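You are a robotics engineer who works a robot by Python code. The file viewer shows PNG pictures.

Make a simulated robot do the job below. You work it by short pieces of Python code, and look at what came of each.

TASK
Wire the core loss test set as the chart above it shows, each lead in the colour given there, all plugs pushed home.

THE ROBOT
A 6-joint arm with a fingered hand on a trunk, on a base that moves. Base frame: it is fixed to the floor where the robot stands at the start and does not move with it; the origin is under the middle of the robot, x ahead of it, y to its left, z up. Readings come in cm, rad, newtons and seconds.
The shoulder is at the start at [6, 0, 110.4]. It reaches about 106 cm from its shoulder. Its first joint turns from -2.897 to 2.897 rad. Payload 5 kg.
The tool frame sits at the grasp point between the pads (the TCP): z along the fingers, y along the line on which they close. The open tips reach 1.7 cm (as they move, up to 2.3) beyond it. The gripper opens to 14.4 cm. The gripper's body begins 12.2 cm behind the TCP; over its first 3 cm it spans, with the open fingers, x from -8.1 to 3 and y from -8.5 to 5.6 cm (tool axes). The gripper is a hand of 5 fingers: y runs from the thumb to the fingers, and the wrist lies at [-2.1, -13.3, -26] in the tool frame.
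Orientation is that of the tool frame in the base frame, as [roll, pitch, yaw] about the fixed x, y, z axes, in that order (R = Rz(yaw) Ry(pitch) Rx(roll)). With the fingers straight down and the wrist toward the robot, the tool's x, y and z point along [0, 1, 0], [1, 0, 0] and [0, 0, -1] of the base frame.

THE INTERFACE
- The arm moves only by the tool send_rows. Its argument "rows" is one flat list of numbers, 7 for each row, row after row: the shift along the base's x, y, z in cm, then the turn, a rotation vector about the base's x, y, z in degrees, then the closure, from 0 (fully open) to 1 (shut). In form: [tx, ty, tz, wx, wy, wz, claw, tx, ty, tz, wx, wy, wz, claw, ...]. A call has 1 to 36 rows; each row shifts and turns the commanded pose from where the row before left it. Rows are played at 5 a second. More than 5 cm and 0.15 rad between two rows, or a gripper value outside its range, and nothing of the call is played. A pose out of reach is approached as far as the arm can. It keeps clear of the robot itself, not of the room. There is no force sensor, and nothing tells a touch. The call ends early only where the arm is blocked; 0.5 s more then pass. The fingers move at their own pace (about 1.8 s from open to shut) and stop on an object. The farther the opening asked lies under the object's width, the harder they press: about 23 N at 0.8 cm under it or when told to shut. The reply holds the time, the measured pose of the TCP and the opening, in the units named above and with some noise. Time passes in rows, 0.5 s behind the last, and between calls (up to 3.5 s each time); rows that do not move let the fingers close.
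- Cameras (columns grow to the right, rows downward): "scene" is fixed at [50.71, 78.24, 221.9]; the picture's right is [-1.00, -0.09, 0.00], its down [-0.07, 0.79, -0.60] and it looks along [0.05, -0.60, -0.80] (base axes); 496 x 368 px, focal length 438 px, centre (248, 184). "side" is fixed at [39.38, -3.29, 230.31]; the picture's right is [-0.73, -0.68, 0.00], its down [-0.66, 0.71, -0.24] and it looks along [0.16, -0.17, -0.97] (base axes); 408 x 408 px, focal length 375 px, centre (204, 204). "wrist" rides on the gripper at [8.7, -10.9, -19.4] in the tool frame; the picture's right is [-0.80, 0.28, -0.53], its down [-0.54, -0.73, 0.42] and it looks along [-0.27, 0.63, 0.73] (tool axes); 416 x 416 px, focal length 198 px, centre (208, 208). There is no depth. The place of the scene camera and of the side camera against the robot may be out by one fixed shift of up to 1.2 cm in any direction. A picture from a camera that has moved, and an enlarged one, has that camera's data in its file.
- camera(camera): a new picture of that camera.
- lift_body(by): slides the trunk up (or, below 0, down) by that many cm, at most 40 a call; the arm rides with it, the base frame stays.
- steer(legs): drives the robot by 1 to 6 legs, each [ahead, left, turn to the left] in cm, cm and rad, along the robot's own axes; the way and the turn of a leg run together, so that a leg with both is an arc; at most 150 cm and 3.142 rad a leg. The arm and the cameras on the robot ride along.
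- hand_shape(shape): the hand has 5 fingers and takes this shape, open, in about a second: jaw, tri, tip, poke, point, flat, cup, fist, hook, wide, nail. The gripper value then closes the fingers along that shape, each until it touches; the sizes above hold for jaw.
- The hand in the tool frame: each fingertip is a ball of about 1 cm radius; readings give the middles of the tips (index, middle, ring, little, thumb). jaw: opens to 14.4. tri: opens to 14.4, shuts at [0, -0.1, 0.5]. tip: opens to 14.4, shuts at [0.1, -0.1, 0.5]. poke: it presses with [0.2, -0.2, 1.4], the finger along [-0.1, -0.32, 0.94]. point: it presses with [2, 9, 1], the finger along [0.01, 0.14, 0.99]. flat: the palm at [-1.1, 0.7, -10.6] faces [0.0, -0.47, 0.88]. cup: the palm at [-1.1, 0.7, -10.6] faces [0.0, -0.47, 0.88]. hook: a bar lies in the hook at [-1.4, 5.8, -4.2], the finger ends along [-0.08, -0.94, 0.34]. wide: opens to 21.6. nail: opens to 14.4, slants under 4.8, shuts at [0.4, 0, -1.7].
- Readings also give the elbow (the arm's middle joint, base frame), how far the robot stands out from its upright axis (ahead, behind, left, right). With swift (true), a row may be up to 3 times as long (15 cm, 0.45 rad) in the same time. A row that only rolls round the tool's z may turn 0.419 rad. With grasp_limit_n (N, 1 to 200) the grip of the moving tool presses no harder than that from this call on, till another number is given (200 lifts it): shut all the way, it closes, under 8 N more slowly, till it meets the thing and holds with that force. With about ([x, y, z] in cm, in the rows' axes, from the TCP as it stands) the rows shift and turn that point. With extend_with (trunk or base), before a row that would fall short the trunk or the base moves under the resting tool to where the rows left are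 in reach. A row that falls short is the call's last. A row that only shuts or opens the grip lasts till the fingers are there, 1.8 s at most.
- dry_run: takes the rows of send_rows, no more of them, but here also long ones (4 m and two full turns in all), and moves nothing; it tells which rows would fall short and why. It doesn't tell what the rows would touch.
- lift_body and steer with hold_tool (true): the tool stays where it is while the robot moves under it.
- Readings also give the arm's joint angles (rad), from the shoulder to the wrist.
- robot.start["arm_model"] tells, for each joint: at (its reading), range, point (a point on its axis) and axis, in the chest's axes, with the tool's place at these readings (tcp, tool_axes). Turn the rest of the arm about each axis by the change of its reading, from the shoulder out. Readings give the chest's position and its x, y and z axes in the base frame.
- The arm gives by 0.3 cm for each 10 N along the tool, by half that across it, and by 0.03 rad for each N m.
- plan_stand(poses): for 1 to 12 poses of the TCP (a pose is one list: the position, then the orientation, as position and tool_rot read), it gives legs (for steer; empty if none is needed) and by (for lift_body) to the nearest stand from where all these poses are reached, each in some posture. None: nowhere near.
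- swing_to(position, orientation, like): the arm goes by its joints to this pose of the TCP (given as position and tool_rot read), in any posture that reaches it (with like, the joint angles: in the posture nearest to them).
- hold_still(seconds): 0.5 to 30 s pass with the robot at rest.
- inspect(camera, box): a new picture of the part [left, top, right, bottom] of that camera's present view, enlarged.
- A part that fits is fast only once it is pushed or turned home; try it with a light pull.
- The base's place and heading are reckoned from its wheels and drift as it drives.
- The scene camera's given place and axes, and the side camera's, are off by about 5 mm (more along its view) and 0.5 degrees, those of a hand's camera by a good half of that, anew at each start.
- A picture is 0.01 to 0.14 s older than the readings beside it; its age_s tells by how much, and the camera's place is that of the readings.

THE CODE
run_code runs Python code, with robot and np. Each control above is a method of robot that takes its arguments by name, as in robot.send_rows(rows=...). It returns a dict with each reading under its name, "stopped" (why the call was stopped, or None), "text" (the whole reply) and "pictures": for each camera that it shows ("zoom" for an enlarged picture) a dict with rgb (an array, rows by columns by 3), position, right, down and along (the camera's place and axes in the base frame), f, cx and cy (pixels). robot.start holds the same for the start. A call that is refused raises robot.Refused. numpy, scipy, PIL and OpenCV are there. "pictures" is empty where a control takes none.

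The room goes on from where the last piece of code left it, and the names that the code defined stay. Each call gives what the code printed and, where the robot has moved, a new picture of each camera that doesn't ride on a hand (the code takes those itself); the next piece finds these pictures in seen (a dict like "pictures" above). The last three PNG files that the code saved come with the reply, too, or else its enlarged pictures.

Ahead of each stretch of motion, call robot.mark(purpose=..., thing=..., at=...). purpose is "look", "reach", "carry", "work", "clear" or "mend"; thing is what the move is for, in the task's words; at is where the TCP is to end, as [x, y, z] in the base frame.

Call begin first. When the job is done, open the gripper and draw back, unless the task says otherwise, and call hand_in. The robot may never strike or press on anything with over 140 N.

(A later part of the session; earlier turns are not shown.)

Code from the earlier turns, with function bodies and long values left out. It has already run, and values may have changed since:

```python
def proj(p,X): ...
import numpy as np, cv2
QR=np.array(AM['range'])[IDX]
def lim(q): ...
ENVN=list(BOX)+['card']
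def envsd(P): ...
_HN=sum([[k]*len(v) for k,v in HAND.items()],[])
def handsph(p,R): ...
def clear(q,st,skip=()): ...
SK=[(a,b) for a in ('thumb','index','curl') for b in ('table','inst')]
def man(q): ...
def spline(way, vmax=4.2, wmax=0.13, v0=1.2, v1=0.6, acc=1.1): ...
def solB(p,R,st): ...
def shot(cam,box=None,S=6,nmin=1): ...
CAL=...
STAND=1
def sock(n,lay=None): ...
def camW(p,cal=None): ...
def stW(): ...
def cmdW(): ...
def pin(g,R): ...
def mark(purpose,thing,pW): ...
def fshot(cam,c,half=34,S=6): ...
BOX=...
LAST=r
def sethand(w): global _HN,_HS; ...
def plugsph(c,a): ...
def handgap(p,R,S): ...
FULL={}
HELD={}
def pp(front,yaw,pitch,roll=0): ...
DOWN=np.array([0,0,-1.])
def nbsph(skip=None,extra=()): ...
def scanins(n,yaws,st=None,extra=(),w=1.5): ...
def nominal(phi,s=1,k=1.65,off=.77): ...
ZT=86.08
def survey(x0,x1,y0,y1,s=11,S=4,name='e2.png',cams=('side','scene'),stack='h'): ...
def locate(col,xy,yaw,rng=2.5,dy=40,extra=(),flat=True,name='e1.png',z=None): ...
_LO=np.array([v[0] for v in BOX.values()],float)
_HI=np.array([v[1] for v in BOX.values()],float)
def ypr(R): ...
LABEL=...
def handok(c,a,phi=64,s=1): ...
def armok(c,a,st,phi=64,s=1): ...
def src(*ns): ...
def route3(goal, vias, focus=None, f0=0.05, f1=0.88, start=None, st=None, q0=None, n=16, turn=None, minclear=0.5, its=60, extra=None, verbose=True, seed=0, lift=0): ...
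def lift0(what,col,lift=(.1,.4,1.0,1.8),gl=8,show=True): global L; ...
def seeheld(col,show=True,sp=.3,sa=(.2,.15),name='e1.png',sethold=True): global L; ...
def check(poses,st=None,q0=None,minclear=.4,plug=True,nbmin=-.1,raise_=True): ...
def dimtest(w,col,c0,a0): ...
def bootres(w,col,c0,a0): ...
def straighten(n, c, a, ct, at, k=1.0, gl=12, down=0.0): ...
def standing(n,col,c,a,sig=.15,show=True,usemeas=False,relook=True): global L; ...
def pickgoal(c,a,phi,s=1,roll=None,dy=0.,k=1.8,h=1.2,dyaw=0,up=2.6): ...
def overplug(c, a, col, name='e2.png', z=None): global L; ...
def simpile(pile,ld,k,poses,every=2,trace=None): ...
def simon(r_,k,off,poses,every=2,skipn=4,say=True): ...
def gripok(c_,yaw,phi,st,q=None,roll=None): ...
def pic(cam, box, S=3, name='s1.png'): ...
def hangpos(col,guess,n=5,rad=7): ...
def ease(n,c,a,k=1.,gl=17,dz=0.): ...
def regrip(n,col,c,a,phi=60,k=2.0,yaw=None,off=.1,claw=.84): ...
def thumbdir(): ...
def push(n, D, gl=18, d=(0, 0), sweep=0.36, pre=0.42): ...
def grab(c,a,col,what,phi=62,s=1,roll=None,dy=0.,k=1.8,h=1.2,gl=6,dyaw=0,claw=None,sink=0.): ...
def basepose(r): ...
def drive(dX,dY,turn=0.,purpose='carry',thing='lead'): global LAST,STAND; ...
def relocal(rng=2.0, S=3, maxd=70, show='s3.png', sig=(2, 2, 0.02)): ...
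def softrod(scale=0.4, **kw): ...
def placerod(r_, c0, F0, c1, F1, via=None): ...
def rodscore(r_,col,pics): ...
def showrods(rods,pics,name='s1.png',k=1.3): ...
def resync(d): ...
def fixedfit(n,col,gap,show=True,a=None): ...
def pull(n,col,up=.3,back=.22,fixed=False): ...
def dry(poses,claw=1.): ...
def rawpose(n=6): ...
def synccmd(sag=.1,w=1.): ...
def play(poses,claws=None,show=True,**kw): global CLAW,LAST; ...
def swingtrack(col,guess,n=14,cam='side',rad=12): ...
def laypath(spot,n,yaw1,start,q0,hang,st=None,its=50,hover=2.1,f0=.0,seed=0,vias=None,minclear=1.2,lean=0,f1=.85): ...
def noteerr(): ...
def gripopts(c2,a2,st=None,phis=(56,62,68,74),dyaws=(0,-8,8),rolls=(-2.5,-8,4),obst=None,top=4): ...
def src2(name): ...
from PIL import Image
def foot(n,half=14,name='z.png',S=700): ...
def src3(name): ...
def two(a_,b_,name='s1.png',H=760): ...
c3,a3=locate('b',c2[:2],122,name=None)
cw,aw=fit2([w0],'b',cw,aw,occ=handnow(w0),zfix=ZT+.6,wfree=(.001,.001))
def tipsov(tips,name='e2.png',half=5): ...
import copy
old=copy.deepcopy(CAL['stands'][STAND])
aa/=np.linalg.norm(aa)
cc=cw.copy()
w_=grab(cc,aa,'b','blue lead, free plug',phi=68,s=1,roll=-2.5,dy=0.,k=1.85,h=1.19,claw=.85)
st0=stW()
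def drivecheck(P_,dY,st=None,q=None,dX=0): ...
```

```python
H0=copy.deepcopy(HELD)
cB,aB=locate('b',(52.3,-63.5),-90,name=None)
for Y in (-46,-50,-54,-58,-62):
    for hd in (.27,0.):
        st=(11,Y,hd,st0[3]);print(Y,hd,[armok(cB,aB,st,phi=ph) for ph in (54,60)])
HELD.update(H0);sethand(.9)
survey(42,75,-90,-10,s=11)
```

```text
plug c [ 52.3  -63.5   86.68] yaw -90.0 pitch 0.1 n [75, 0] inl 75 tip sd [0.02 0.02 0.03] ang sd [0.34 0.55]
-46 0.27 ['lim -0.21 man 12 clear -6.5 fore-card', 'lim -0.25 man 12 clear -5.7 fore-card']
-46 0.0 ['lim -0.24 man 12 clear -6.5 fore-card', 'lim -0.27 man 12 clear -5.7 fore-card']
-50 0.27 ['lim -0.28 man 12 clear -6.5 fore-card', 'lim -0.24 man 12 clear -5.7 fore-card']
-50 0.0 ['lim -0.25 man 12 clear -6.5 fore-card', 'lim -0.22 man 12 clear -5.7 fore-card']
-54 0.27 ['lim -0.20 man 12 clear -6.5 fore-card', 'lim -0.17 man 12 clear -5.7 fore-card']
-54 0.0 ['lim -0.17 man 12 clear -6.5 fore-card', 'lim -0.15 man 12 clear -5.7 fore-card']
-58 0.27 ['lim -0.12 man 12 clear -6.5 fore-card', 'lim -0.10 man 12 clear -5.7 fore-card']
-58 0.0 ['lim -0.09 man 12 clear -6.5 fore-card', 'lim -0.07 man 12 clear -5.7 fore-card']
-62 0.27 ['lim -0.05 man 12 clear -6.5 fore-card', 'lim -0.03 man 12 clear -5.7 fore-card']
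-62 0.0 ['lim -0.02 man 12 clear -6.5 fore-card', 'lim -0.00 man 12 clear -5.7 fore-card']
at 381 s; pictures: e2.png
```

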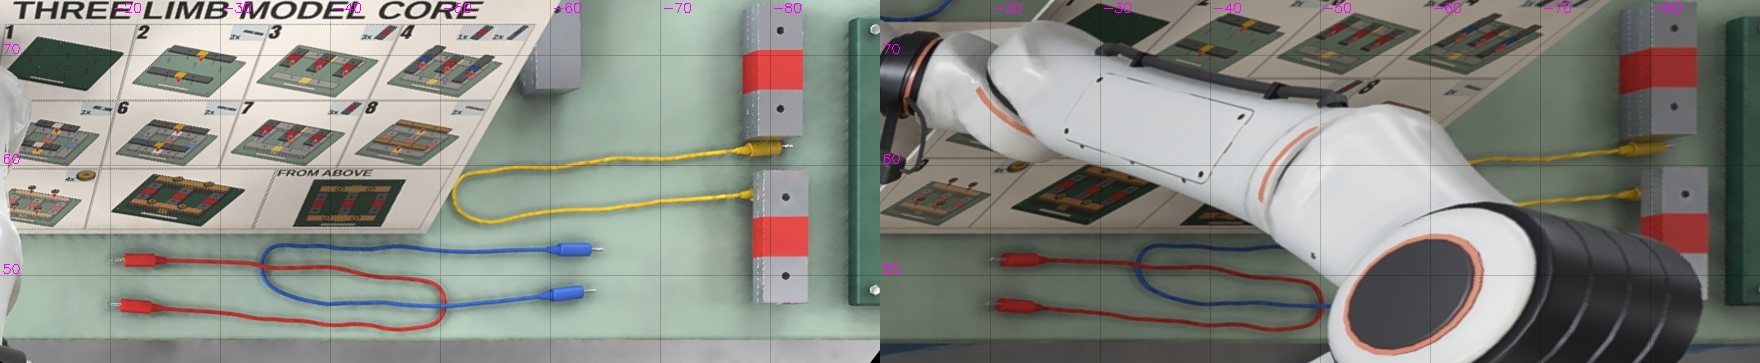

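```python
cBb,aBb=locate('b',(48.5,-62.8),-84,name=None)
sethand(2.2)
def scanpick(c,a,stands,phis=(56,64,72,80),dyaws=(0,-10,10),rolls=(-3,),s=1,top=3):
    for st in stands:
        o=[]
        for ph in phis:
            for dy_ in dyaws:
                for ro in rolls:
                    _,g,R=pickgoal(c,a,ph,s,ro,0.,1.85,1.2,dy_);P_=pin(g,R);q=solB(*P_,st)
                    if q is None:continue
                    cl=clear(q,st,SK);o.append((round(float(min(cl[0]/2,lim(q)*4,man(q)/4)),2),ph,dy_,ro,round(float(cl[0]),1),cl[1]+'-'+cl[2],round(float(lim(q)),2),round(float(man(q))),np.round(q,1).tolist()))
        o.sort(key=lambda x:-x[0]);print(np.round(st,2))
        for x in o[:top]:print('   ',x)
import time;t0=time.time()
ST=[(11,Y,.27,116.85) for Y in (-40,-58,-66,-75)]+[(2,-62,.27,116.85)]
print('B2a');scanpick(cB,aB,ST,top=2)
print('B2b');scanpick(cBb,aBb,ST,top=2)
print(time.time()-t0)
HELD.update(H0);sethand(.9);src('solB');src('lim')
```

```text
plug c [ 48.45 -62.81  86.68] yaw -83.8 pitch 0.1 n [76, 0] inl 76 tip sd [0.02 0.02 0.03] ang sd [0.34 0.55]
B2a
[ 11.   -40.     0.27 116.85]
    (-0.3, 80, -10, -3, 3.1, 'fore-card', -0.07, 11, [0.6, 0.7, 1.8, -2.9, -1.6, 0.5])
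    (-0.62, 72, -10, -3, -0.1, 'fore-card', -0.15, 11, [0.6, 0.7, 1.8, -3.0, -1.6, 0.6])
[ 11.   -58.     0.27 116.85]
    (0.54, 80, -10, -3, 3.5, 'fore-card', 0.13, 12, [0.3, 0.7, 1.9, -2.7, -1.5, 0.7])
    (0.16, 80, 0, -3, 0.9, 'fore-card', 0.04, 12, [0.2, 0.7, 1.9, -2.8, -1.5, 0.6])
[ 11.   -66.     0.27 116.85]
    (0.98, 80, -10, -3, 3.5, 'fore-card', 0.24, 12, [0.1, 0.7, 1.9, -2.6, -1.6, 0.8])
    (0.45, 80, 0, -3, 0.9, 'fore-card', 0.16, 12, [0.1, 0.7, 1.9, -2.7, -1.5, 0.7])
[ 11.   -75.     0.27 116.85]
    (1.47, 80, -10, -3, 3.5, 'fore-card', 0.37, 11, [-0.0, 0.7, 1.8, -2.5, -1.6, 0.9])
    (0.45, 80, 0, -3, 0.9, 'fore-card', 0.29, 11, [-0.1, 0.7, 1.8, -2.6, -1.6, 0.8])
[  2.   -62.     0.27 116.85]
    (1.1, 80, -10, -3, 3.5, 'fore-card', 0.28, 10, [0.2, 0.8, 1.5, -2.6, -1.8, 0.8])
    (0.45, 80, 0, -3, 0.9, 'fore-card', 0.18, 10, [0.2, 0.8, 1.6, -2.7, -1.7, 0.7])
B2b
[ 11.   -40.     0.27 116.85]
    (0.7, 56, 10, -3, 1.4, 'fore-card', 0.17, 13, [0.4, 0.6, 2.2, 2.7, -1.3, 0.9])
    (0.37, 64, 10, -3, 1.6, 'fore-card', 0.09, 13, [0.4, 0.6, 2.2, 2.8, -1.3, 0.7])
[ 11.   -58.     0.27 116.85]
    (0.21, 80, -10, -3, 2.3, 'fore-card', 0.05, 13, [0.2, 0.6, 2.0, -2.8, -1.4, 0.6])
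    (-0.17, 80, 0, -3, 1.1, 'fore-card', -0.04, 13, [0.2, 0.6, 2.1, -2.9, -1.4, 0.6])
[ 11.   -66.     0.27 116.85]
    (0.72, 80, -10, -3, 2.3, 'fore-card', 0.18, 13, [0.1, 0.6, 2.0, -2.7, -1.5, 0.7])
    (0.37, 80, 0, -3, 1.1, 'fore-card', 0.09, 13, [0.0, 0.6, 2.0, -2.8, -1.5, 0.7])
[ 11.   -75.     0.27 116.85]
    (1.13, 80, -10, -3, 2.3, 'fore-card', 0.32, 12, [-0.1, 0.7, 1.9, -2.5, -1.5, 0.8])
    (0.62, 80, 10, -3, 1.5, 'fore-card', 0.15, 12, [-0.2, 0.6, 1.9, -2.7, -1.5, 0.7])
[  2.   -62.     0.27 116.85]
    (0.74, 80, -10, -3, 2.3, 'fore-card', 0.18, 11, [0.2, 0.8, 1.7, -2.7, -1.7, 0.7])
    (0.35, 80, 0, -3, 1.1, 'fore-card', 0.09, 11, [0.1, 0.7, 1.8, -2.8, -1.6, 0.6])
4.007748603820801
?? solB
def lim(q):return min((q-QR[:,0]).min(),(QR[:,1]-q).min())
at 381 s; pictures: 1623_zoom.png, 1624_zoom.png, 1625_zoom.png
```

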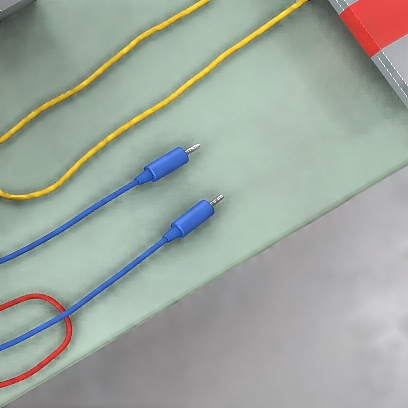

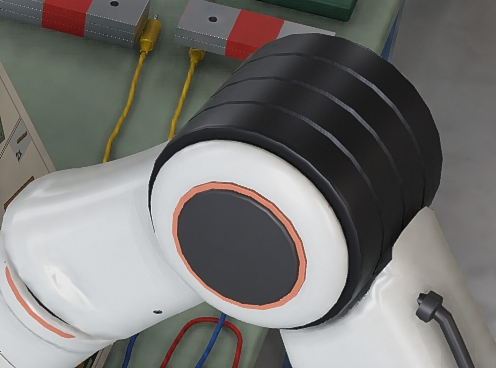

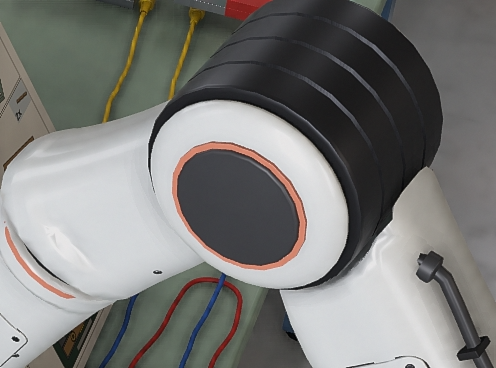

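```python
sethand(2.2)
ST=[(11,Y,.27,116.85) for Y in (4.4,-10,-25)]+[(4,Y,.27,116.85) for Y in (-10,-30)]
print('B2b');scanpick(cBb,aBb,ST,phis=(50,56,62,68),dyaws=(0,6,12),rolls=(-3,3),top=3)
HELD.update(H0);sethand(.9);print(QR)
```

```text
B2b
[ 11.     4.4    0.27 116.85]
    (1.82, 56, 12, 3, 3.6, 'palm-table', 0.61, 9, [1.2, 0.9, 1.5, 2.2, -1.0, 0.1])
    (1.81, 62, 12, 3, 4.5, 'fore-card', 0.45, 9, [1.2, 1.0, 1.4, 2.4, -1.0, -0.1])
    (1.39, 62, 6, 3, 3.1, 'fore-card', 0.35, 9, [1.2, 1.0, 1.3, 2.5, -1.2, -0.0])
[ 11.   -10.     0.27 116.85]
    (2.1, 62, 12, 3, 4.5, 'fore-card', 0.53, 10, [1.0, 0.7, 1.8, 2.3, -1.0, 0.2])
    (1.82, 56, 12, 3, 3.6, 'palm-table', 0.67, 10, [1.0, 0.7, 1.9, 2.2, -1.0, 0.4])
    (1.53, 62, 6, 3, 3.1, 'fore-card', 0.41, 11, [1.0, 0.8, 1.7, 2.5, -1.1, 0.3])
[ 11.   -25.     0.27 116.85]
    (1.8, 62, 12, 3, 4.6, 'fore-card', 0.45, 11, [0.8, 0.6, 2.1, 2.4, -1.1, 0.5])
    (1.69, 56, 12, 3, 3.6, 'palm-table', 0.42, 11, [0.7, 0.6, 2.1, 2.3, -1.1, 0.7])
    (1.33, 62, 6, 3, 3.1, 'fore-card', 0.33, 11, [0.8, 0.6, 2.0, 2.5, -1.1, 0.5])
[  4.   -10.     0.27 116.85]
    (1.82, 56, 12, 3, 3.6, 'palm-table', 0.51, 10, [0.9, 0.8, 1.7, 2.4, -1.1, 0.4])
    (1.51, 62, 12, 3, 4.5, 'fore-card', 0.38, 10, [0.9, 0.8, 1.6, 2.5, -1.1, 0.2])
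    (1.31, 56, 6, 3, 2.6, 'fore-card', 0.39, 10, [0.9, 0.9, 1.6, 2.5, -1.2, 0.4])
[  4.   -30.     0.27 116.85]
    (1.38, 56, 12, 3, 3.6, 'palm-table', 0.34, 12, [0.6, 0.7, 2.0, 2.5, -1.2, 0.7])
    (1.25, 50, 12, 3, 2.5, 'palm-table', 0.42, 12, [0.5, 0.7, 2.0, 2.4, -1.2, 0.9])
    (1.02, 50, 6, 3, 2.0, 'fore-card', 0.3, 12, [0.5, 0.7, 1.9, 2.6, -1.3, 0.9])
[[-2.86  2.86]
 [-1.47  2.06]
 [ 0.03  2.57]
 [-2.86  2.86]
 [-2.86  2.86]
 [-3.    3.  ]]
at 381 s; pictures: none, as the robot has not moved
```

```python
def nbscan(n,extra,phis=(64,72),yaws=range(60,200,15),w=1.5):
    H=copy.deepcopy(HELD);sethand(w)
    for ph in phis:
        nominal(ph,1,1.8,.7);o=[]
        for y in yaws:
            P_=pp(sock(n),y,90);g=handgap(*P_,nbsph(n,extra));Hs=handsph(*P_);D=(envsd(Hs[:,:3])-Hs[:,3:4]);fing=np.array([k in('thumb','index','curl') for k in _HN]);D[np.ix_(fing,[ENVN.index('inst')])]=9
            o.append('%d:%.1f/%.1f'%(y,min(g.values()),D.min()))
        print(n,extra,ph,' '.join(o))
    HELD.update(H);sethand(.9)
nbscan('AO-',['AI-','G-']);nbscan('AO-',[]);nbscan('RP1',['MI','AO+','AO-','RP2','RS1','RS2']);nbscan('RP1',['AO-','RP2','RS1','RS2']);nbscan('RS2',['RP2','RS1']);nbscan('MI',['AO-','AI-','G-','RP1']);nbscan('AO+',['AO-','AI-','G-','MI']);nbscan('AI-',['G-']);nbscan('AI-',['G-','AO+','AO-'])
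```

```text
AO- ['AI-', 'G-'] 64 60:-0.9/-1.1 75:0.8/-1.0 90:0.2/-0.8 105:-0.7/-0.1 120:-0.9/1.4 135:-0.9/3.0 150:-1.0/4.0 165:0.5/4.3 180:2.0/4.5 195:2.6/5.5
AO- ['AI-', 'G-'] 72 60:-0.9/-3.1 75:-0.6/-1.3 90:-0.5/-1.2 105:-1.2/-0.2 120:-1.4/1.4 135:-1.1/1.4 150:-1.2/1.4 165:0.5/1.4 180:2.0/1.9 195:2.6/2.8
AO- [] 64 60:-0.9/-1.1 75:0.8/-1.0 90:0.9/-0.8 105:1.4/-0.1 120:2.2/1.4 135:2.9/3.0 150:2.8/4.0 165:3.5/4.3 180:3.5/4.5 195:2.6/5.5
AO- [] 72 60:-0.8/-3.1 75:-0.6/-1.3 90:-0.5/-1.2 105:0.7/-0.2 120:1.8/1.4 135:2.6/1.4 150:2.7/1.4 165:3.5/1.4 180:3.5/1.9 195:2.6/2.8
RP1 ['MI', 'AO+', 'AO-', 'RP2', 'RS1', 'RS2'] 64 60:-0.2/-0.3 75:0.8/1.4 90:0.0/3.0 105:-0.2/3.0 120:0.2/3.0 135:-0.2/3.3 150:-1.3/4.2 165:-0.7/5.1 180:-0.5/-0.7 195:-1.4/-5.9
RP1 ['MI', 'AO+', 'AO-', 'RP2', 'RS1', 'RS2'] 72 60:-1.3/-3.2 75:-0.1/0.8 90:-1.2/1.7 105:-1.1/1.9 120:-0.0/1.4 135:-0.5/1.4 150:-1.5/2.8 165:-0.6/2.8 180:-0.4/-0.7 195:-1.4/-5.9
RP1 ['AO-', 'RP2', 'RS1', 'RS2'] 64 60:0.8/-0.3 75:1.4/1.4 90:1.1/3.0 105:0.7/3.0 120:0.2/3.0 135:-0.2/3.3 150:-1.3/4.2 165:-0.7/5.1 180:-0.5/-0.7 195:-1.4/-5.9
RP1 ['AO-', 'RP2', 'RS1', 'RS2'] 72 60:0.8/-3.2 75:0.7/0.8 90:0.6/1.7 105:0.7/1.9 120:-0.0/1.4 135:-0.5/1.4 150:-1.5/2.8 165:-0.6/2.8 180:-0.4/-0.7 195:-1.4/-5.9
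RS2 ['RP2', 'RS1'] 64 60:-0.2/-0.3 75:0.5/0.3 90:0.2/-0.2 105:-0.7/0.1 120:-0.9/1.2 135:-0.9/2.2 150:-1.0/-0.5 165:-1.3/-4.6 180:-0.5/-5.4 195:-0.9/-8.3
RS2 ['RP2', 'RS1'] 72 60:-0.9/-3.2 75:0.1/-0.3 90:-0.3/-0.6 105:-1.2/-0.3 120:-1.4/1.1 135:-1.1/2.1 150:-1.2/-0.5 165:-1.3/-4.9 180:-0.5/-6.9 195:-0.9/-8.6
MI ['AO-', 'AI-', 'G-', 'RP1'] 64 60:-2.4/-0.3 75:1.4/0.1 90:1.1/-0.3 105:0.7/-0.1 120:0.2/1.4 135:-0.2/3.1 150:-1.3/4.1 165:-0.7/4.6 180:-0.5/5.7 195:-1.4/4.2
MI ['AO-', 'AI-', 'G-', 'RP1'] 72 60:-1.8/-3.2 75:0.1/-0.7 90:0.6/-0.8 105:0.7/-0.2 120:-0.0/1.4 135:-0.5/1.4 150:-1.5/1.4 165:-0.6/2.0 180:-0.4/2.8 195:-1.4/2.8
AO+ ['AO-', 'AI-', 'G-', 'MI'] 64 60:-0.2/-1.1 75:0.5/-1.0 90:0.2/-0.8 105:-0.7/-0.1 120:-0.9/1.4 135:-0.9/3.0 150:-1.0/4.0 165:-1.3/4.3 180:-0.5/4.3 195:-1.4/5.1
AO+ ['AO-', 'AI-', 'G-', 'MI'] 72 60:-0.9/-1.3 75:0.1/-1.3 90:-0.3/-1.2 105:-1.2/-0.2 120:-1.4/1.4 135:-1.1/1.4 150:-1.2/1.4 165:-1.3/1.4 180:-0.5/1.4 195:-1.4/2.8
AI- ['G-'] 64 60:-0.2/-1.1 75:0.5/-1.0 90:0.0/-0.8 105:-0.2/-0.1 120:-0.2/1.6 135:-0.4/3.0 150:-0.6/4.0 165:-1.3/4.3 180:-0.5/4.3 195:0.5/5.0
AI- ['G-'] 72 60:-1.3/-1.3 75:-0.1/-1.3 90:-1.2/-1.2 105:-1.1/-0.1 120:-0.6/1.6 135:-0.7/2.5 150:-0.6/1.4 165:-1.3/1.4 180:-0.5/1.4 195:0.5/2.7
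AI- ['G-', 'AO+', 'AO-'] 64 60:-0.2/-1.1 75:0.5/-1.0 90:0.0/-0.8 105:-0.2/-0.1 120:-0.2/1.6 135:-0.4/3.0 150:-0.6/4.0 165:-1.3/4.3 180:-0.5/4.3 195:-1.4/5.0
AI- ['G-', 'AO+', 'AO-'] 72 60:-1.3/-1.3 75:-0.1/-1.3 90:-1.2/-1.2 105:-1.1/-0.1 120:-0.6/1.6 135:-0.7/2.5 150:-0.6/1.4 165:-1.3/1.4 180:-0.5/1.4 195:-1.4/2.7
at 381 s; pictures: none, as the robot has not moved
```

```python
import itertools
H=copy.deepcopy(HELD);sethand(1.6)
REM=['G-','AI-','AO+','AO-','MI','RP1','RP2','RS1','RS2','WU+'];ALL=REM+[n for n in FULL]
YAWS=list(range(55,285,5));TAB={}
t0=time.time()
for ph in (64,72):
    nominal(ph,1,1.8,.7)
    for n in REM:
        for y in YAWS:
            P_=pp(sock(n),y,90);Hs=handsph(*P_);D=(envsd(Hs[:,:3])-Hs[:,3:4]);fing=np.array([k in('thumb','index','curl') for k in _HN]);D[np.ix_(fing,[ENVN.index('inst')])]=9
            i,j=np.unravel_index(D.argmin(),D.shape);env=(float(D[i,j]),_HN[i]+'-'+ENVN[j]);arm=(-9,'')
            if env[0]>-.5:
                for Y in (4.4,20):
                    st=(11,Y,.27,116.85);q=solB(*P_,st)
                    if q is not None:
                        cl=clear(q,st,SK);v=min(cl[0],lim(q)*6,man(q)/2.5)
                        if v>arm[0]:arm=(float(v),Y)
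            nb={}
            for m in ALL:
                if m!=n and abs(sock(m)[1]-sock(n)[1])<30:
                    S=plugsph(sock(m),DOWN)[3:];nb[m]=float((np.linalg.norm(Hs[:,None,:3]-S[None,:,:3],axis=-1)-Hs[:,3:4]-S[None,:,3]).min())
            TAB[ph,n,y]=(env,arm,nb)
HELD.update(H);sethand(.9);print(time.time()-t0)
def bestyaw(n,seated,ph):
    o=[]
    for y in YAWS:
        env,arm,nb=TAB[ph,n,y];o.append((min([env[0],arm[0]]+[v for m,v in nb.items() if m in seated]),y,arm[1]))
    return max(o,key=lambda x:x[0])
CON={2:('G-','AI-'),3:('MI','AO+'),6:('RP1',),7:('RP2','AO-'),8:('RS1','WU+'),9:('RS2',)}
res=[]
for order in itertools.permutations(CON):
    se=set(FULL);tot=[];det=[]
    for k in order:
        opts=[]
        for seq in set([CON[k],CON[k][::-1]]):
            s2=set(se);d=[]
            for j,n in enumerate(seq):
                b=bestyaw(n,s2,72 if j==0 else 64);d.append((n,round(b[0],1),b[1],b[2]));s2.add(n)
            opts.append((sum(min(x[1],1.) for x in d)+min(x[1] for x in d)*.5,d))
        d=max(opts,key=lambda x:x[0])[1];det+=d;se|=set(CON[k])
    res.append((sum(min(x[1],1.) for x in det),order,det))
res.sort(key=lambda x:-x[0])
ok=[r for r in res if r[1].index(8)<r[1].index(9)<r[1].index(6) and r[1].index(7)<r[1].index(6)]
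for r in res[:2]+ok[:6]+[r for r in res if r[1]==(8,9,7,6,3,2)]:print(round(r[0],1),r[1],r[2])
```

```text
42.170937061309814
7.3 (2, 9, 8, 7, 6, 3) [('AI-', 1.8, 225, 4.4), ('G-', 0.7, 70, 20), ('RS2', 2.1, 130, 20), ('RS1', 2.2, 135, 20), ('WU+', 0.5, 75, 20), ('AO-', 2.8, 190, 20), ('RP2', 1.1, 155, 20), ('RP1', 0.8, 95, 20), ('MI', 0.3, 115, 20), ('AO+', 0.0, 225, 4.4)]
7.3 (9, 2, 8, 7, 6, 3) [('RS2', 2.1, 130, 20), ('AI-', 1.8, 225, 4.4), ('G-', 0.7, 70, 20), ('RS1', 2.2, 135, 20), ('WU+', 0.5, 75, 20), ('AO-', 2.8, 190, 20), ('RP2', 1.1, 155, 20), ('RP1', 0.8, 95, 20), ('MI', 0.3, 115, 20), ('AO+', 0.0, 225, 4.4)]
6.0 (2, 8, 7, 9, 6, 3) [('AI-', 1.8, 225, 4.4), ('G-', 0.7, 70, 20), ('RS1', 2.8, 145, 20), ('WU+', 0.5, 75, 20), ('AO-', 2.8, 190, 20), ('RP2', 1.1, 155, 20), ('RS2', -0.3, 75, 4.4), ('RP1', 0.8, 95, 20), ('MI', 0.3, 115, 20), ('AO+', 0.0, 225, 4.4)]
6.0 (2, 8, 9, 7, 6, 3) [('AI-', 1.8, 225, 4.4), ('G-', 0.7, 70, 20), ('RS1', 2.8, 145, 20), ('WU+', 0.5, 75, 20), ('RS2', -0.3, 75, 4.4), ('AO-', 2.8, 190, 20), ('RP2', 1.1, 155, 20), ('RP1', 0.8, 95, 20), ('MI', 0.3, 115, 20), ('AO+', 0.0, 225, 4.4)]
6.0 (8, 2, 7, 9, 6, 3) [('RS1', 2.8, 145, 20), ('WU+', 0.5, 75, 20), ('AI-', 1.8, 225, 4.4), ('G-', 0.7, 70, 20), ('AO-', 2.8, 190, 20), ('RP2', 1.1, 155, 20), ('RS2', -0.3, 75, 4.4), ('RP1', 0.8, 95, 20), ('MI', 0.3, 115, 20), ('AO+', 0.0, 225, 4.4)]
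6.0 (8, 2, 9, 7, 6, 3) [('RS1', 2.8, 145, 20), ('WU+', 0.5, 75, 20), ('AI-', 1.8, 225, 4.4), ('G-', 0.7, 70, 20), ('RS2', -0.3, 75, 4.4), ('AO-', 2.8, 190, 20), ('RP2', 1.1, 155, 20), ('RP1', 0.8, 95, 20), ('MI', 0.3, 115, 20), ('AO+', 0.0, 225, 4.4)]
6.0 (8, 9, 2, 7, 6, 3) [('RS1', 2.8, 145, 20), ('WU+', 0.5, 75, 20), ('RS2', -0.3, 75, 4.4), ('AI-', 1.8, 225, 4.4), ('G-', 0.7, 70, 20), ('AO-', 2.8, 190, 20), ('RP2', 1.1, 155, 20), ('RP1', 0.8, 95, 20), ('MI', 0.3, 115, 20), ('AO+', 0.0, 225, 4.4)]
5.7 (2, 3, 8, 7, 9, 6) [('AI-', 1.8, 225, 4.4), ('G-', 0.7, 70, 20), ('MI', 1.4, 120, 20), ('AO+', 1.3, 210, 20), ('RS1', 2.8, 145, 20), ('WU+', 0.5, 75, 20), ('RP2', 0.9, 155, 20), ('AO-', -0.1, 230, 20), ('RS2', -0.3, 75, 4.4), ('RP1', -0.0, 120, 4.4)]
5.3 (8, 9, 7, 6, 3, 2) [('RS1', 2.8, 145, 20), ('WU+', 0.5, 75, 20), ('RS2', -0.3, 75, 4.4), ('AO-', 2.8, 185, 4.4), ('RP2', 1.1, 155, 20), ('RP1', 0.8, 95, 20), ('MI', 0.3, 115, 20), ('AO+', 0.5, 165, 4.4), ('AI-', -0.2, 105, 4.4), ('G-', 0.7, 70, 20)]
at 381 s; pictures: none, as the robot has not moved
```

```python
F3=(2,3,7)
def nfetch(o):
    n=int(o[0] in F3)
    for k in (9,6):
        i=o.index(k)
        if i<5 and o[i+1] in F3:n+=1
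    return n
for r in [r for r in res if nfetch(r[1])==3][:8]:print(round(r[0],1),r[1],r[2])
print()
for n,se in (('RS2',{'RS1'}),('RS1',{'RS2','RP2'}),('AO+',{'AO-','AI-','MI','G-'}),('AO+',{'AO-','MI'}),('AO-',{'AO+','AI-','MI','G-'}),('MI',{'AO-','RP1'}),('G-',{'AI-'}),('G-',set())):
    for ph in (64,72):
        se2=se|set(FULL);b=bestyaw(n,se2,ph);env,arm,nb=TAB[ph,n,b[1]];m=min((v,k) for k,v in nb.items() if k in se2)
        print(n,se,ph,'yaw',b[1],'env %.1f %s'%env,'arm %.1f %s'%arm,'nb %.1f %s'%m)
```

```text
6.0 (2, 8, 9, 7, 6, 3) [('AI-', 1.8, 225, 4.4), ('G-', 0.7, 70, 20), ('RS1', 2.8, 145, 20), ('WU+', 0.5, 75, 20), ('RS2', -0.3, 75, 4.4), ('AO-', 2.8, 190, 20), ('RP2', 1.1, 155, 20), ('RP1', 0.8, 95, 20), ('MI', 0.3, 115, 20), ('AO+', 0.0, 225, 4.4)]
6.0 (2, 9, 3, 8, 6, 7) [('AI-', 1.8, 225, 4.4), ('G-', 0.7, 70, 20), ('RS2', 2.1, 130, 20), ('MI', 1.4, 120, 20), ('AO+', 1.3, 210, 20), ('RS1', 2.2, 135, 20), ('WU+', 0.5, 75, 20), ('RP1', -0.0, 120, 4.4), ('AO-', -0.3, 185, 4.4), ('RP2', 0.1, 85, 4.4)]
6.0 (2, 9, 7, 8, 6, 3) [('AI-', 1.8, 225, 4.4), ('G-', 0.7, 70, 20), ('RS2', 2.1, 130, 20), ('AO-', 2.8, 190, 20), ('RP2', 1.4, 160, 4.4), ('WU+', 0.1, 75, 4.4), ('RS1', 0.1, 105, 20), ('RP1', 0.8, 95, 20), ('MI', 0.3, 115, 20), ('AO+', 0.0, 225, 4.4)]
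5.6 (2, 9, 7, 6, 3, 8) [('AI-', 1.8, 225, 4.4), ('G-', 0.7, 70, 20), ('RS2', 2.1, 130, 20), ('AO-', 2.8, 190, 20), ('RP2', 1.4, 160, 4.4), ('RP1', 0.8, 95, 20), ('MI', 0.3, 115, 20), ('AO+', 0.0, 225, 4.4), ('WU+', 0.1, 75, 4.4), ('RS1', -0.3, 95, 20)]
5.5 (2, 8, 6, 3, 9, 7) [('AI-', 1.8, 225, 4.4), ('G-', 0.7, 70, 20), ('RS1', 2.8, 145, 20), ('WU+', 0.5, 75, 20), ('RP1', 0.8, 95, 20), ('MI', 1.4, 120, 20), ('AO+', 1.3, 210, 20), ('RS2', -0.3, 105, 4.4), ('AO-', -0.3, 185, 4.4), ('RP2', 0.1, 85, 4.4)]
5.1 (2, 6, 3, 9, 7, 8) [('AI-', 1.8, 225, 4.4), ('G-', 0.7, 70, 20), ('RP1', 0.8, 95, 20), ('MI', 1.4, 120, 20), ('AO+', 1.3, 210, 20), ('RS2', 2.1, 130, 20), ('AO-', -0.3, 185, 4.4), ('RP2', 0.1, 85, 4.4), ('WU+', 0.1, 75, 4.4), ('RS1', -0.3, 95, 20)]
5.0 (3, 9, 2, 8, 6, 7) [('MI', 1.4, 120, 20), ('AO+', 2.8, 190, 20), ('RS2', 2.1, 130, 20), ('AI-', 0.0, 225, 4.4), ('G-', 0.7, 70, 20), ('RS1', 2.2, 135, 20), ('WU+', 0.5, 75, 20), ('RP1', -0.0, 120, 4.4), ('AO-', -0.3, 185, 4.4), ('RP2', 0.1, 85, 4.4)]
4.9 (2, 8, 6, 7, 9, 3) [('AI-', 1.8, 225, 4.4), ('G-', 0.7, 70, 20), ('RS1', 2.8, 145, 20), ('WU+', 0.5, 75, 20), ('RP1', 0.8, 95, 20), ('AO-', 2.8, 190, 20), ('RP2', 0.1, 85, 4.4), ('RS2', -0.5, 85, 20), ('MI', 0.3, 115, 20), ('AO+', 0.0, 225, 4.4)]

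RS2 {'RS1'} 64 yaw 75 env 0.3 index-ring arm 0.3 4.4 nb 0.5 RS1
RS2 {'RS1'} 72 yaw 75 env -0.3 index-ring arm -0.3 4.4 nb 0.2 RS1
RS1 {'RP2', 'RS2'} 64 yaw 105 env 0.1 index-ring arm 0.1 20 nb 0.2 RP2
RS1 {'RP2', 'RS2'} 72 yaw 105 env -0.1 index-ring arm -0.1 20 nb -0.2 RP2
AO+ {'G-', 'AI-', 'AO-', 'MI'} 64 yaw 225 env 2.4 cam-inst arm 2.4 4.4 nb 0.0 AO-
AO+ {'G-', 'AI-', 'AO-', 'MI'} 72 yaw 225 env 1.8 cam-inst arm 1.8 4.4 nb -0.3 MI
AO+ {'AO-', 'MI'} 64 yaw 165 env 4.3 cam-bl arm 2.9 4.4 nb 0.5 AI+
AO+ {'AO-', 'MI'} 72 yaw 165 env 1.4 cam-bl arm 1.4 4.4 nb 0.5 AI+
AO- {'G-', 'AI-', 'MI', 'AO+'} 64 yaw 230 env 0.7 cam-inst arm 0.7 20 nb -0.1 MO
AO- {'G-', 'AI-', 'MI', 'AO+'} 72 yaw 185 env 2.8 cam-table arm 2.8 4.4 nb -0.3 MI
MI {'AO-', 'RP1'} 64 yaw 115 env 0.9 index-fins arm 0.9 20 nb 0.4 AO-
MI {'AO-', 'RP1'} 72 yaw 115 env 0.9 index-fins arm 0.9 20 nb 0.3 AO-
G- {'AI-'} 64 yaw 70 env 3.0 palm-inst arm 0.8 20 nb 0.7 G+
G- {'AI-'} 72 yaw 75 env 2.1 palm-inst arm 1.2 20 nb 0.2 G+
G- set() 64 yaw 70 env 3.0 palm-inst arm 0.8 20 nb 0.7 G+
G- set() 72 yaw 75 env 2.1 palm-inst arm 1.2 20 nb 0.2 G+
at 381 s; pictures: none, as the robot has not moved
```

```python
A_=fshot('side',np.array([59.5,-79,ZT+1]));B_=fshot('scene',np.array([59.5,-79,ZT+1]))
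def cropat(p,x,half):
    pw=camW(p);u,v=proj(pw,np.array(x,float));h=half*pw['f']/np.linalg.norm(np.array(x)-pw['position']);return np.array(Image.fromarray(p['rgb']).crop((int(u-h),int(v-h),int(u+h),int(v+h))))
two(cropat(A_,[59.5,-79,ZT+1],9),cropat(B_,[59.5,-79,ZT+1],9),H=760)
for k,b in BOX.items():print(k,b)
```

```text
table ([44.3, -230, 82], [98.3, 50.2, 86.08])
inst ([80.8, -44.1, 85], [94.6, 47.9, 92.12])
fins ([89.5, 22, 91], [94.5, 36.5, 94.7])
ring ([89, -1.8, 91], [94, 3.4, 94])
coil ([89.3, -41.6, 91], [93.8, -29.5, 96.3])
chart ([96, -29, 84], [98, 33, 136.8])
wh ([73.2, 24, 84], [77.3, 40.1, 87.55])
bl ([58.2, 13.5, 84], [62.3, 33.7, 87.55])
yel ([67, -61.5, 84], [91.5, -57.3, 89.2])
redC ([79.3, -77.5, 84], [85.1, -65, 87.55])
redB ([62.3, -82.2, 84], [74.3, -78, 88.4])
redA ([47.1, -82.2, 84], [59.2, -78, 89.3])
plate ([46.5, -118, 84], [74, -87.3, 88])
pins ([50, -115, 84], [71, -92, 94])
at 381 s; pictures: s1.png
```

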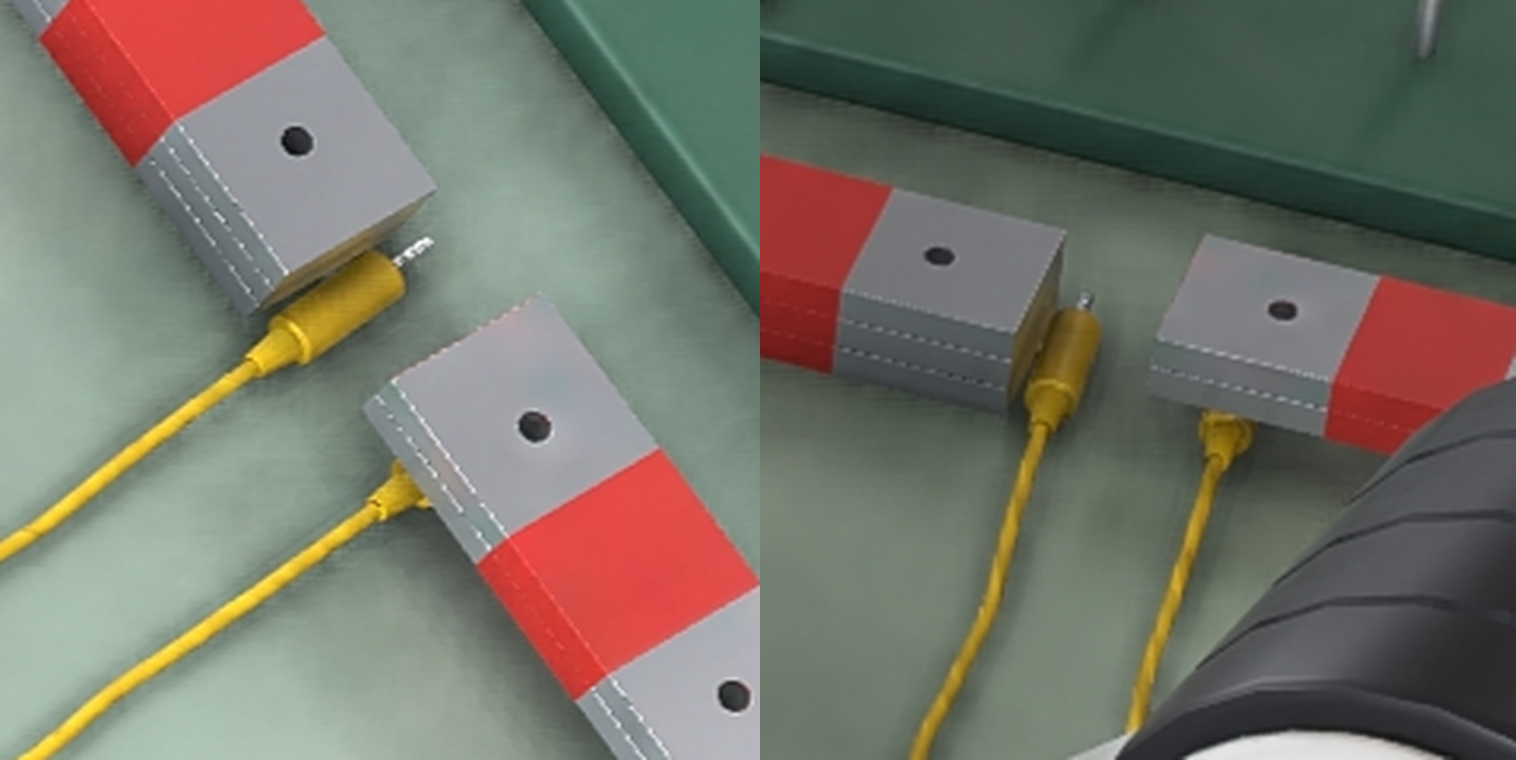

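```python
src('envsd');src('clear');src('handsph');src('sethand');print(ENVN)
```

```text
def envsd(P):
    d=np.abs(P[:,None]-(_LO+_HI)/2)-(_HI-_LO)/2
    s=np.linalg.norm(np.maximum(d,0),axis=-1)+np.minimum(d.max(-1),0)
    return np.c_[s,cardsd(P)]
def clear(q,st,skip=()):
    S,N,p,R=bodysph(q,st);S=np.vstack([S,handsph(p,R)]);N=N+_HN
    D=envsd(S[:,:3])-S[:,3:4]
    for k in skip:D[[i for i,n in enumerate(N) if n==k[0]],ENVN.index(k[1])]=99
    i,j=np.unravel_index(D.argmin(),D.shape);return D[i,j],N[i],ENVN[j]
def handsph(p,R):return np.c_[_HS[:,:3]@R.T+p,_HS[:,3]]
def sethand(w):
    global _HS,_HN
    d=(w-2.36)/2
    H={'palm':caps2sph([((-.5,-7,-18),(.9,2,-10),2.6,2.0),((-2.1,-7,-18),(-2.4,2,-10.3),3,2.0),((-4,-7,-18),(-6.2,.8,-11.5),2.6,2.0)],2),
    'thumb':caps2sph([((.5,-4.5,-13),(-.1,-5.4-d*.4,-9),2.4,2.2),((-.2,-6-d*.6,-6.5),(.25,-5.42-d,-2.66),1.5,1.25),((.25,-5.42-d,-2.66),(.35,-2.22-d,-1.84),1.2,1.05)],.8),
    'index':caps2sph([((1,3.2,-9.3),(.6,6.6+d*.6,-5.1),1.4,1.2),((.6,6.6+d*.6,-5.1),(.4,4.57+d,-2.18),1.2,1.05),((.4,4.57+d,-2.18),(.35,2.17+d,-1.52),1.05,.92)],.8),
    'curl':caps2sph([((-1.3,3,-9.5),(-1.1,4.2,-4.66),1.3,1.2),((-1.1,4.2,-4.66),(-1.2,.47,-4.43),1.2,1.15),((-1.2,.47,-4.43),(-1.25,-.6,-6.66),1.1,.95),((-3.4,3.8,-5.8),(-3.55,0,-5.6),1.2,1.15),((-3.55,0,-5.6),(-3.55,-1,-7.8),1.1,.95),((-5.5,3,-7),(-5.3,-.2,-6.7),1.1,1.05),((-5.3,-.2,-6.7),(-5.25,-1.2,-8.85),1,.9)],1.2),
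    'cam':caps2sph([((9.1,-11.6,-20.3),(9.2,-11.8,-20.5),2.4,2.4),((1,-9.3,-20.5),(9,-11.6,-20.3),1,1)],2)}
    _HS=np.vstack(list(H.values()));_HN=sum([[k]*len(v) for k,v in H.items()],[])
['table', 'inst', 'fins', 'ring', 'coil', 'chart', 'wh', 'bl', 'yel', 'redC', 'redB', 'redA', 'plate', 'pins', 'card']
at 381 s; pictures: none, as the robot has not moved
```

```python
def setbox(k,lo,hi):
    BOX[k]=(list(lo),list(hi));i=ENVN.index(k);_LO[i]=lo;_HI[i]=hi
oldA=copy.deepcopy(BOX['redA'])
cY=np.array([57.2,-81.3,ZT+.6]);aY=np.array([np.cos(np.radians(-92)),np.sin(np.radians(-92)),0])
sethand(2.2)
for dx,dy_ in ((-2.6,-3.2),(-3.4,-2.2),(-1.5,-4)):
    setbox('redA',[47.1+dx,-82.2+dy_,84],[59.2+dx,-78+dy_,87.6])
    print(dx,dy_,[handok(cY,aY,ph) for ph in (56,64,72)])
setbox('redA',[47.1-2.6,-82.2-3.2,84],[59.2-2.6,-78-3.2,87.6])
ST=[(11,Y,.27,116.85) for Y in (-40,-48,-54,-60,-66,-75,-85)]
scanpick(cY,aY,ST,phis=(54,60,66,72),dyaws=(0,-8,8),rolls=(-3,3),top=2)
setbox('redA',*oldA);HELD.update(H0);sethand(.9)
```

```text
-2.6 -3.2 [(-1.5, 'thumb-redB'), (-1.5, 'thumb-redB'), (-1.5, 'thumb-redB')]
-3.4 -2.2 [(-1.5, 'thumb-redB'), (-1.5, 'thumb-redB'), (-1.5, 'thumb-redB')]
-1.5 -4 [(-1.5, 'thumb-redB'), (-1.5, 'thumb-redB'), (-1.5, 'thumb-redB')]
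[ 11.   -40.     0.27 116.85]
    (-0.6, 72, 8, 3, -1.2, 'thumb-redB', -0.07, 10, [0.8, 0.8, 1.6, 2.9, -1.4, 0.2])
    (-0.62, 66, 0, 3, -1.2, 'thumb-redB', -0.1, 10, [0.8, 0.9, 1.5, 3.0, -1.5, 0.5])
[ 11.   -48.     0.27 116.85]
    (-0.6, 72, 8, 3, -1.2, 'thumb-redB', -0.12, 11, [0.7, 0.8, 1.7, 3.0, -1.4, 0.4])
    (-0.62, 66, 0, 3, -1.2, 'thumb-redB', -0.15, 11, [0.7, 0.8, 1.7, 3.0, -1.5, 0.6])
[ 11.   -54.     0.27 116.85]
    (-0.62, 66, 8, 3, -1.2, 'thumb-redB', -0.09, 11, [0.5, 0.7, 1.8, 3.0, -1.4, 0.6])
    (-0.65, 60, 0, 3, -1.3, 'thumb-redB', -0.14, 11, [0.5, 0.8, 1.7, 3.0, -1.5, 0.8])
[ 11.   -60.     0.27 116.85]
    (-0.6, 72, -8, 3, -1.2, 'thumb-redB', -0.13, 11, [0.5, 0.8, 1.7, -3.0, -1.5, 0.7])
    (-0.65, 60, 8, 3, -1.3, 'thumb-redB', -0.1, 12, [0.4, 0.7, 1.9, 3.0, -1.4, 0.8])
[ 11.   -66.     0.27 116.85]
    (-0.6, 72, -8, 3, -1.2, 'thumb-redB', -0.07, 11, [0.4, 0.7, 1.8, -2.9, -1.5, 0.7])
    (-0.62, 66, -8, 3, -1.2, 'thumb-redB', -0.11, 11, [0.4, 0.8, 1.7, -3.0, -1.6, 0.9])
[ 11.   -75.     0.27 116.85]
    (-0.6, 72, 0, 3, -1.2, 'thumb-redB', -0.04, 12, [0.2, 0.7, 1.8, -2.9, -1.5, 0.8])
    (-0.6, 72, -8, 3, -1.2, 'thumb-redB', 0.04, 11, [0.2, 0.7, 1.8, -2.8, -1.5, 0.9])
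[ 11.   -85.     0.27 116.85]
    (-0.6, 72, 0, 3, -1.2, 'thumb-redB', 0.1, 11, [0.0, 0.7, 1.8, -2.8, -1.6, 0.9])
    (-0.6, 72, -8, 3, -1.2, 'thumb-redB', 0.17, 11, [0.1, 0.7, 1.7, -2.7, -1.6, 1.0])
at 381 s; pictures: none, as the robot has not moved
```

```python
print(HELD['ct'],HELD['at'])
sethand(.9);goal=pp([79,11,116],228,80)
way=route3(goal,[np.array([65.5,13.5,95.]),np.array([71,12.5,107.])],focus=HELD['ct'],f0=.12,turn=+1,minclear=2.)
PO=spline([cmdW()]+way,vmax=3.4);i=check(PO,raise_=False)
print([round(float(clear(q,stW(),SK)[0]),1) for q in i['qs']]);print(np.round(i['qs'][-1],2),drivecheck(goal,-68,q=i['qs'][-1]))
for P_ in PO[::2]:print(np.round(P_[0]+P_[1]@HELD['ct'],1),ypr(P_[1]))
_=dry(PO)
```

```text
[ 1.69 -0.14 -0.3 ] [ 0.92 -0.01  0.38]
turn 106 [0. 0. 0. 0. 0. 0. 0. 0. 0.] cost 40.0 n 23 lim 0.47 man 8.8 jump 0.13 clear (np.float64(1.8), 'wrist', 'card', 0) q [ 0.57  0.58  1.37 -1.4  -2.05  0.59]
n 23 lim 0.47 man 8.8 jump 0.14 clear 1.8 wrist-card@0 seated 10.0 plug 2.9
[1.8, 2.7, 3.6, 4.6, 5.9, 7.1, 8.2, 9.3, 10.1, 10.8, 11.3, 11.6, 11.6, 11.3, 10.2, 8.4, 6.6, 4.6, 3.0, 2.6, 4.4, 5.8, 6.7]
[ 0.57  0.58  1.37 -1.4  -2.05  0.59] (np.float64(6.529008788368834), 'index', 'card', np.float64(0.3))
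[64.9 13.6 90. ] (-237, 0, -2)
[65.4 13.5 94.5] (-231, 5, -2)
[66.1 13.4 97.4] (-219, 14, -2)
[66.9 13.2 99.7] (-207, 23, -2)
[ 67.9  13.1 101.8] (-195, 32, -1)
[ 69.   12.9 103.8] (-184, 41, -1)
[ 70.2  12.7 105.6] (-172, 49, -1)
[ 71.3  12.4 107.5] (-161, 58, -1)
[ 72.7  12.2 109.5] (-149, 67, 0)
[ 74.7  11.8 111.8] (-138, 76, 0)
[ 77.2  11.3 114.4] (-132, 80, 0)
[ 79.  11. 116.] (-132, 80, 0)
every row is in reach
fingertips at the last pose, as now bent (base frame): [[77.6, -10.3, 117.7], [74.7, -14.0, 122.4], [75.2, -14.0, 125.0], [75.4, -14.0, 126.7], [78.8, -12.6, 117.9]]
at 381 s; pictures: scene, side
```

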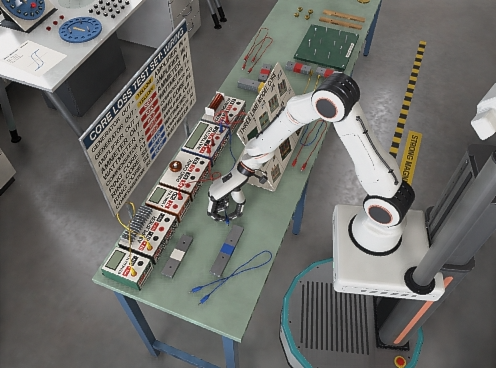

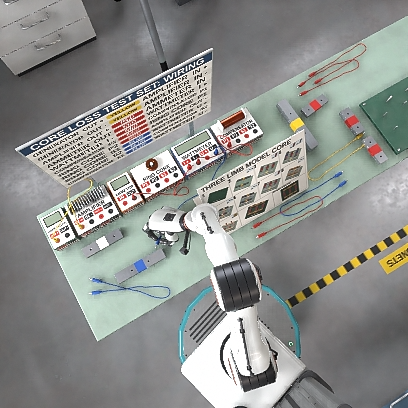

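```python
mark('carry','blue lead, second plug to '+LABEL['CS1'],PO[-1][0]);play(PO,1.0,grasp_limit_n=10)
r_=seeheld('b',show=False)
two(shot('scene',[150,90,290,245],4)['rgb'],shot('side',[120,110,270,260],4)['rgb'],H=620)
```

```text
t 386.6 pinch [ 78.92  10.95 117.92] err [0.26 0.24 0.06] [-0.08  0.21  0.08] w 0.18 tips [0.54, 0.93, -1.39] [0.27, -1.52, -1.69] q [ 0.57  0.59  1.35 -1.39 -2.05  0.61] z 116.85
plug c [ 78.89  11.32 115.69] yaw -130.4 pitch 76.4 n [44, 0, 47] inl 88 tip sd [0.08 0.12 0.15] ang sd [0.49 0.22]
in hand: front [ 1.69 -0.11 -0.18] phi 71.2 side -1.2 grip at -1.74 offset [-0.32 -0.03  0.94]
at 387 s; pictures: scene, side, s1.png
```

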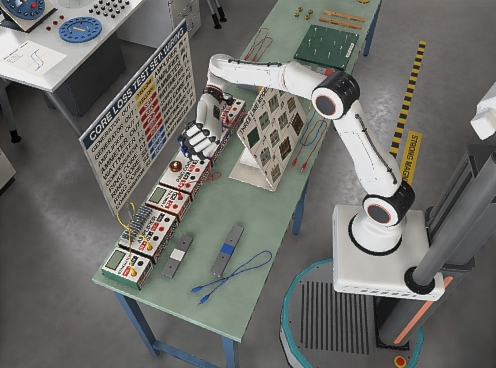

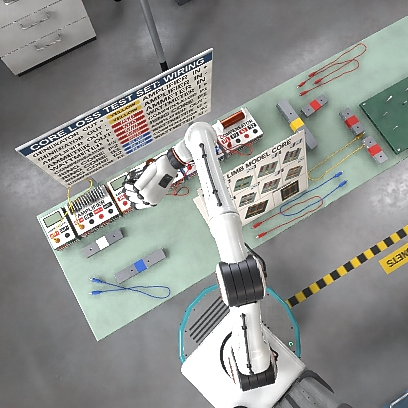

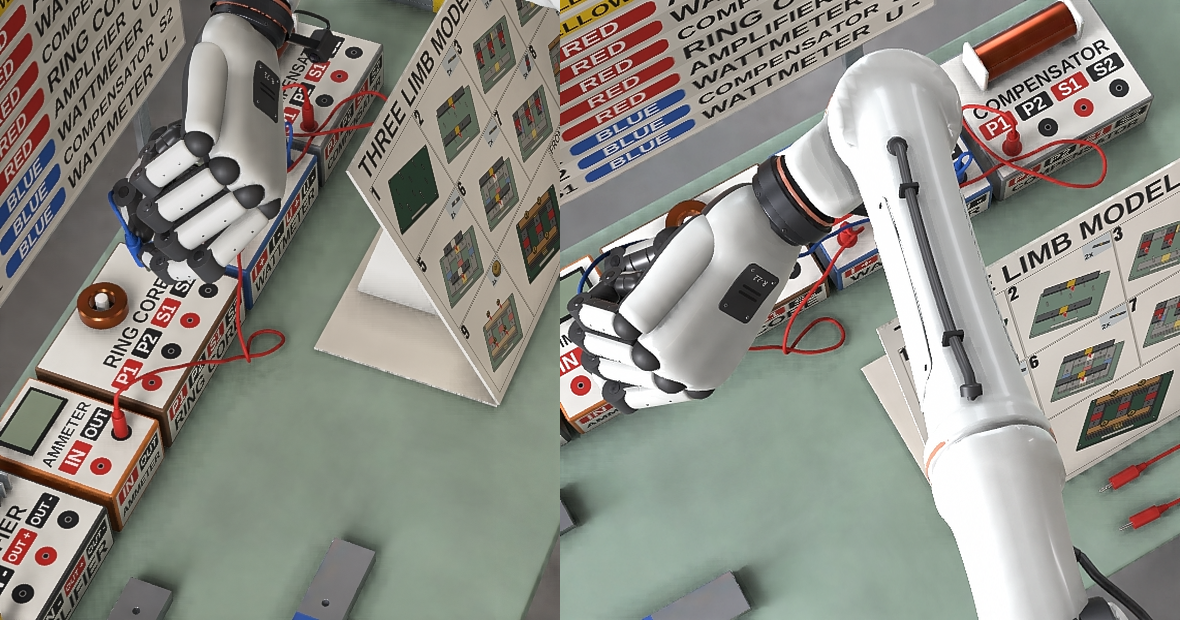

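```python
st=stW();print(st)
r_=drive(11-st[0]+.3,-64-st[1],thing='blue lead, second plug to '+LABEL['CS1'])
print(stW(),cmdW()[0]+cmdW()[1]@HELD['ct'])
two(shot('scene',[170,40,320,190],4)['rgb'],shot('wrist',None,2)['rgb'],H=620)
```

```text
(np.float64(10.51349017396634), np.float64(4.3995605748704705), np.float64(0.27204207512079875), np.float64(116.84999999999998))
stopped None base [ 11.13 -62.06   0.26 116.77]
t 390.5 pinch [ 79.63 -56.07 117.87] err [0.01 0.59 0.01] [-0.03  0.08  0.09] w 0.17 tips [0.54, 0.93, -1.39] [0.27, -1.52, -1.69] q [ 0.57  0.59  1.35 -1.39 -2.05  0.61] z 116.77
(np.float64(11.129725707264956), np.float64(-62.06322791438491), np.float64(0.26343663727154115), np.float64(116.76999999999998)) [ 80.02 -56.27 115.93]
at 391 s; pictures: scene, side, s1.png
```

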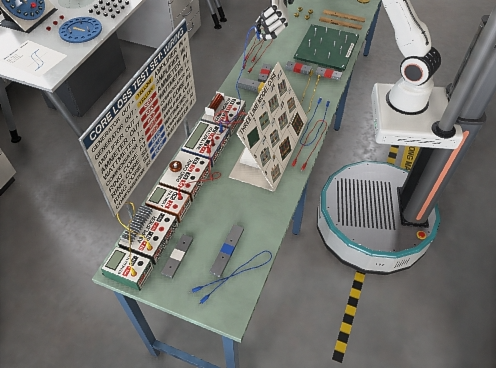

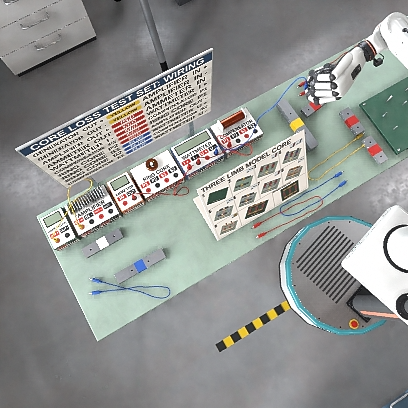

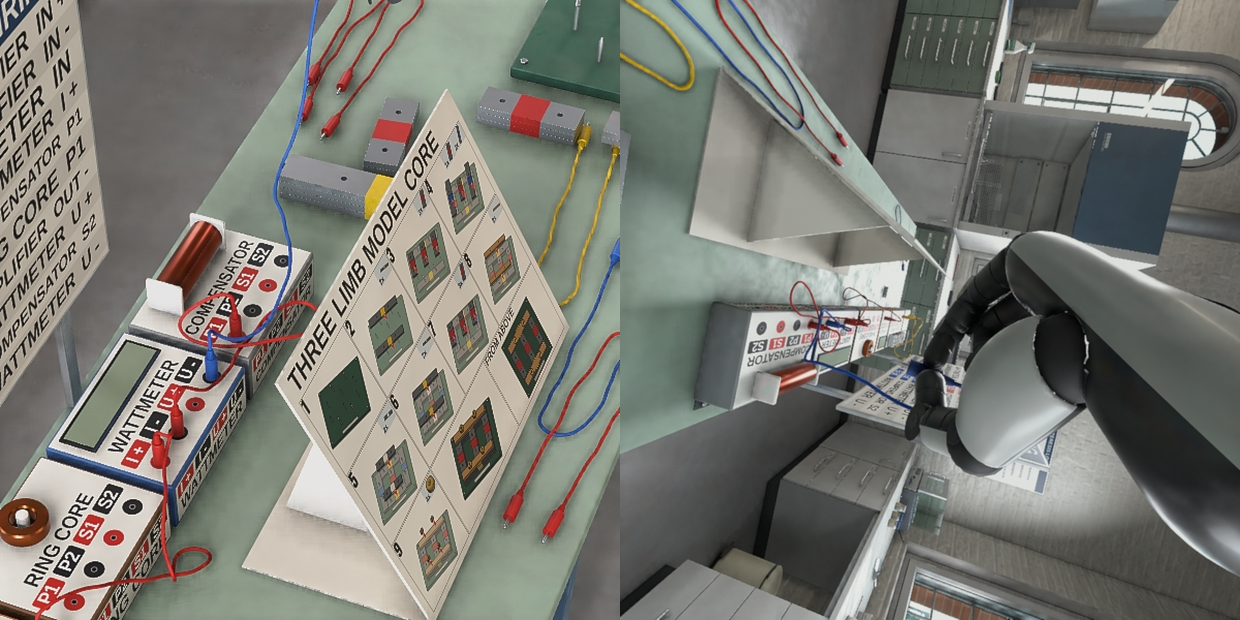

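```python
r_=relocal(rng=2.5,S=4,maxd=80)
print(stW(),cmdW()[0]+cmdW()[1]@HELD['ct'])
r_=seeheld('b',show=False)
two(shot('scene',[195,10,295,140],5)['rgb'],shot('side',[190,50,330,170],5)['rgb'],H=640)
```

```text
['RS2', 'CP2', 'CS1', 'CS2'] [12.   2.9  0.6  1.9] stand [ 0.51  3.09 -0.02] [ 10.13 -59.21   0.24 116.77]
['CP2', 'CS1', 'CS2'] [0.5 0.1 0.4] stand [-0.93 -0.01  0.01] [ 10.95 -61.94   0.28 116.77]
(np.float64(10.946089478043838), np.float64(-61.94107252946664), np.float64(0.2758480288425585), np.float64(116.76999999999998)) [ 79.76 -55.3  115.93]
plug c [ 79.81 -55.8  116.03] yaw -126.1 pitch 76.5 n [42, 35, 57] inl 129 tip sd [0.02 0.04 0.03] ang sd [0.42 0.21]
in hand: front [ 1.78 -0.32 -0.44] phi 71.1 side -2.1 grip at -1.76 offset [-0.24 -0.21  0.67]
at 391 s; pictures: s3.png, s1.png
```

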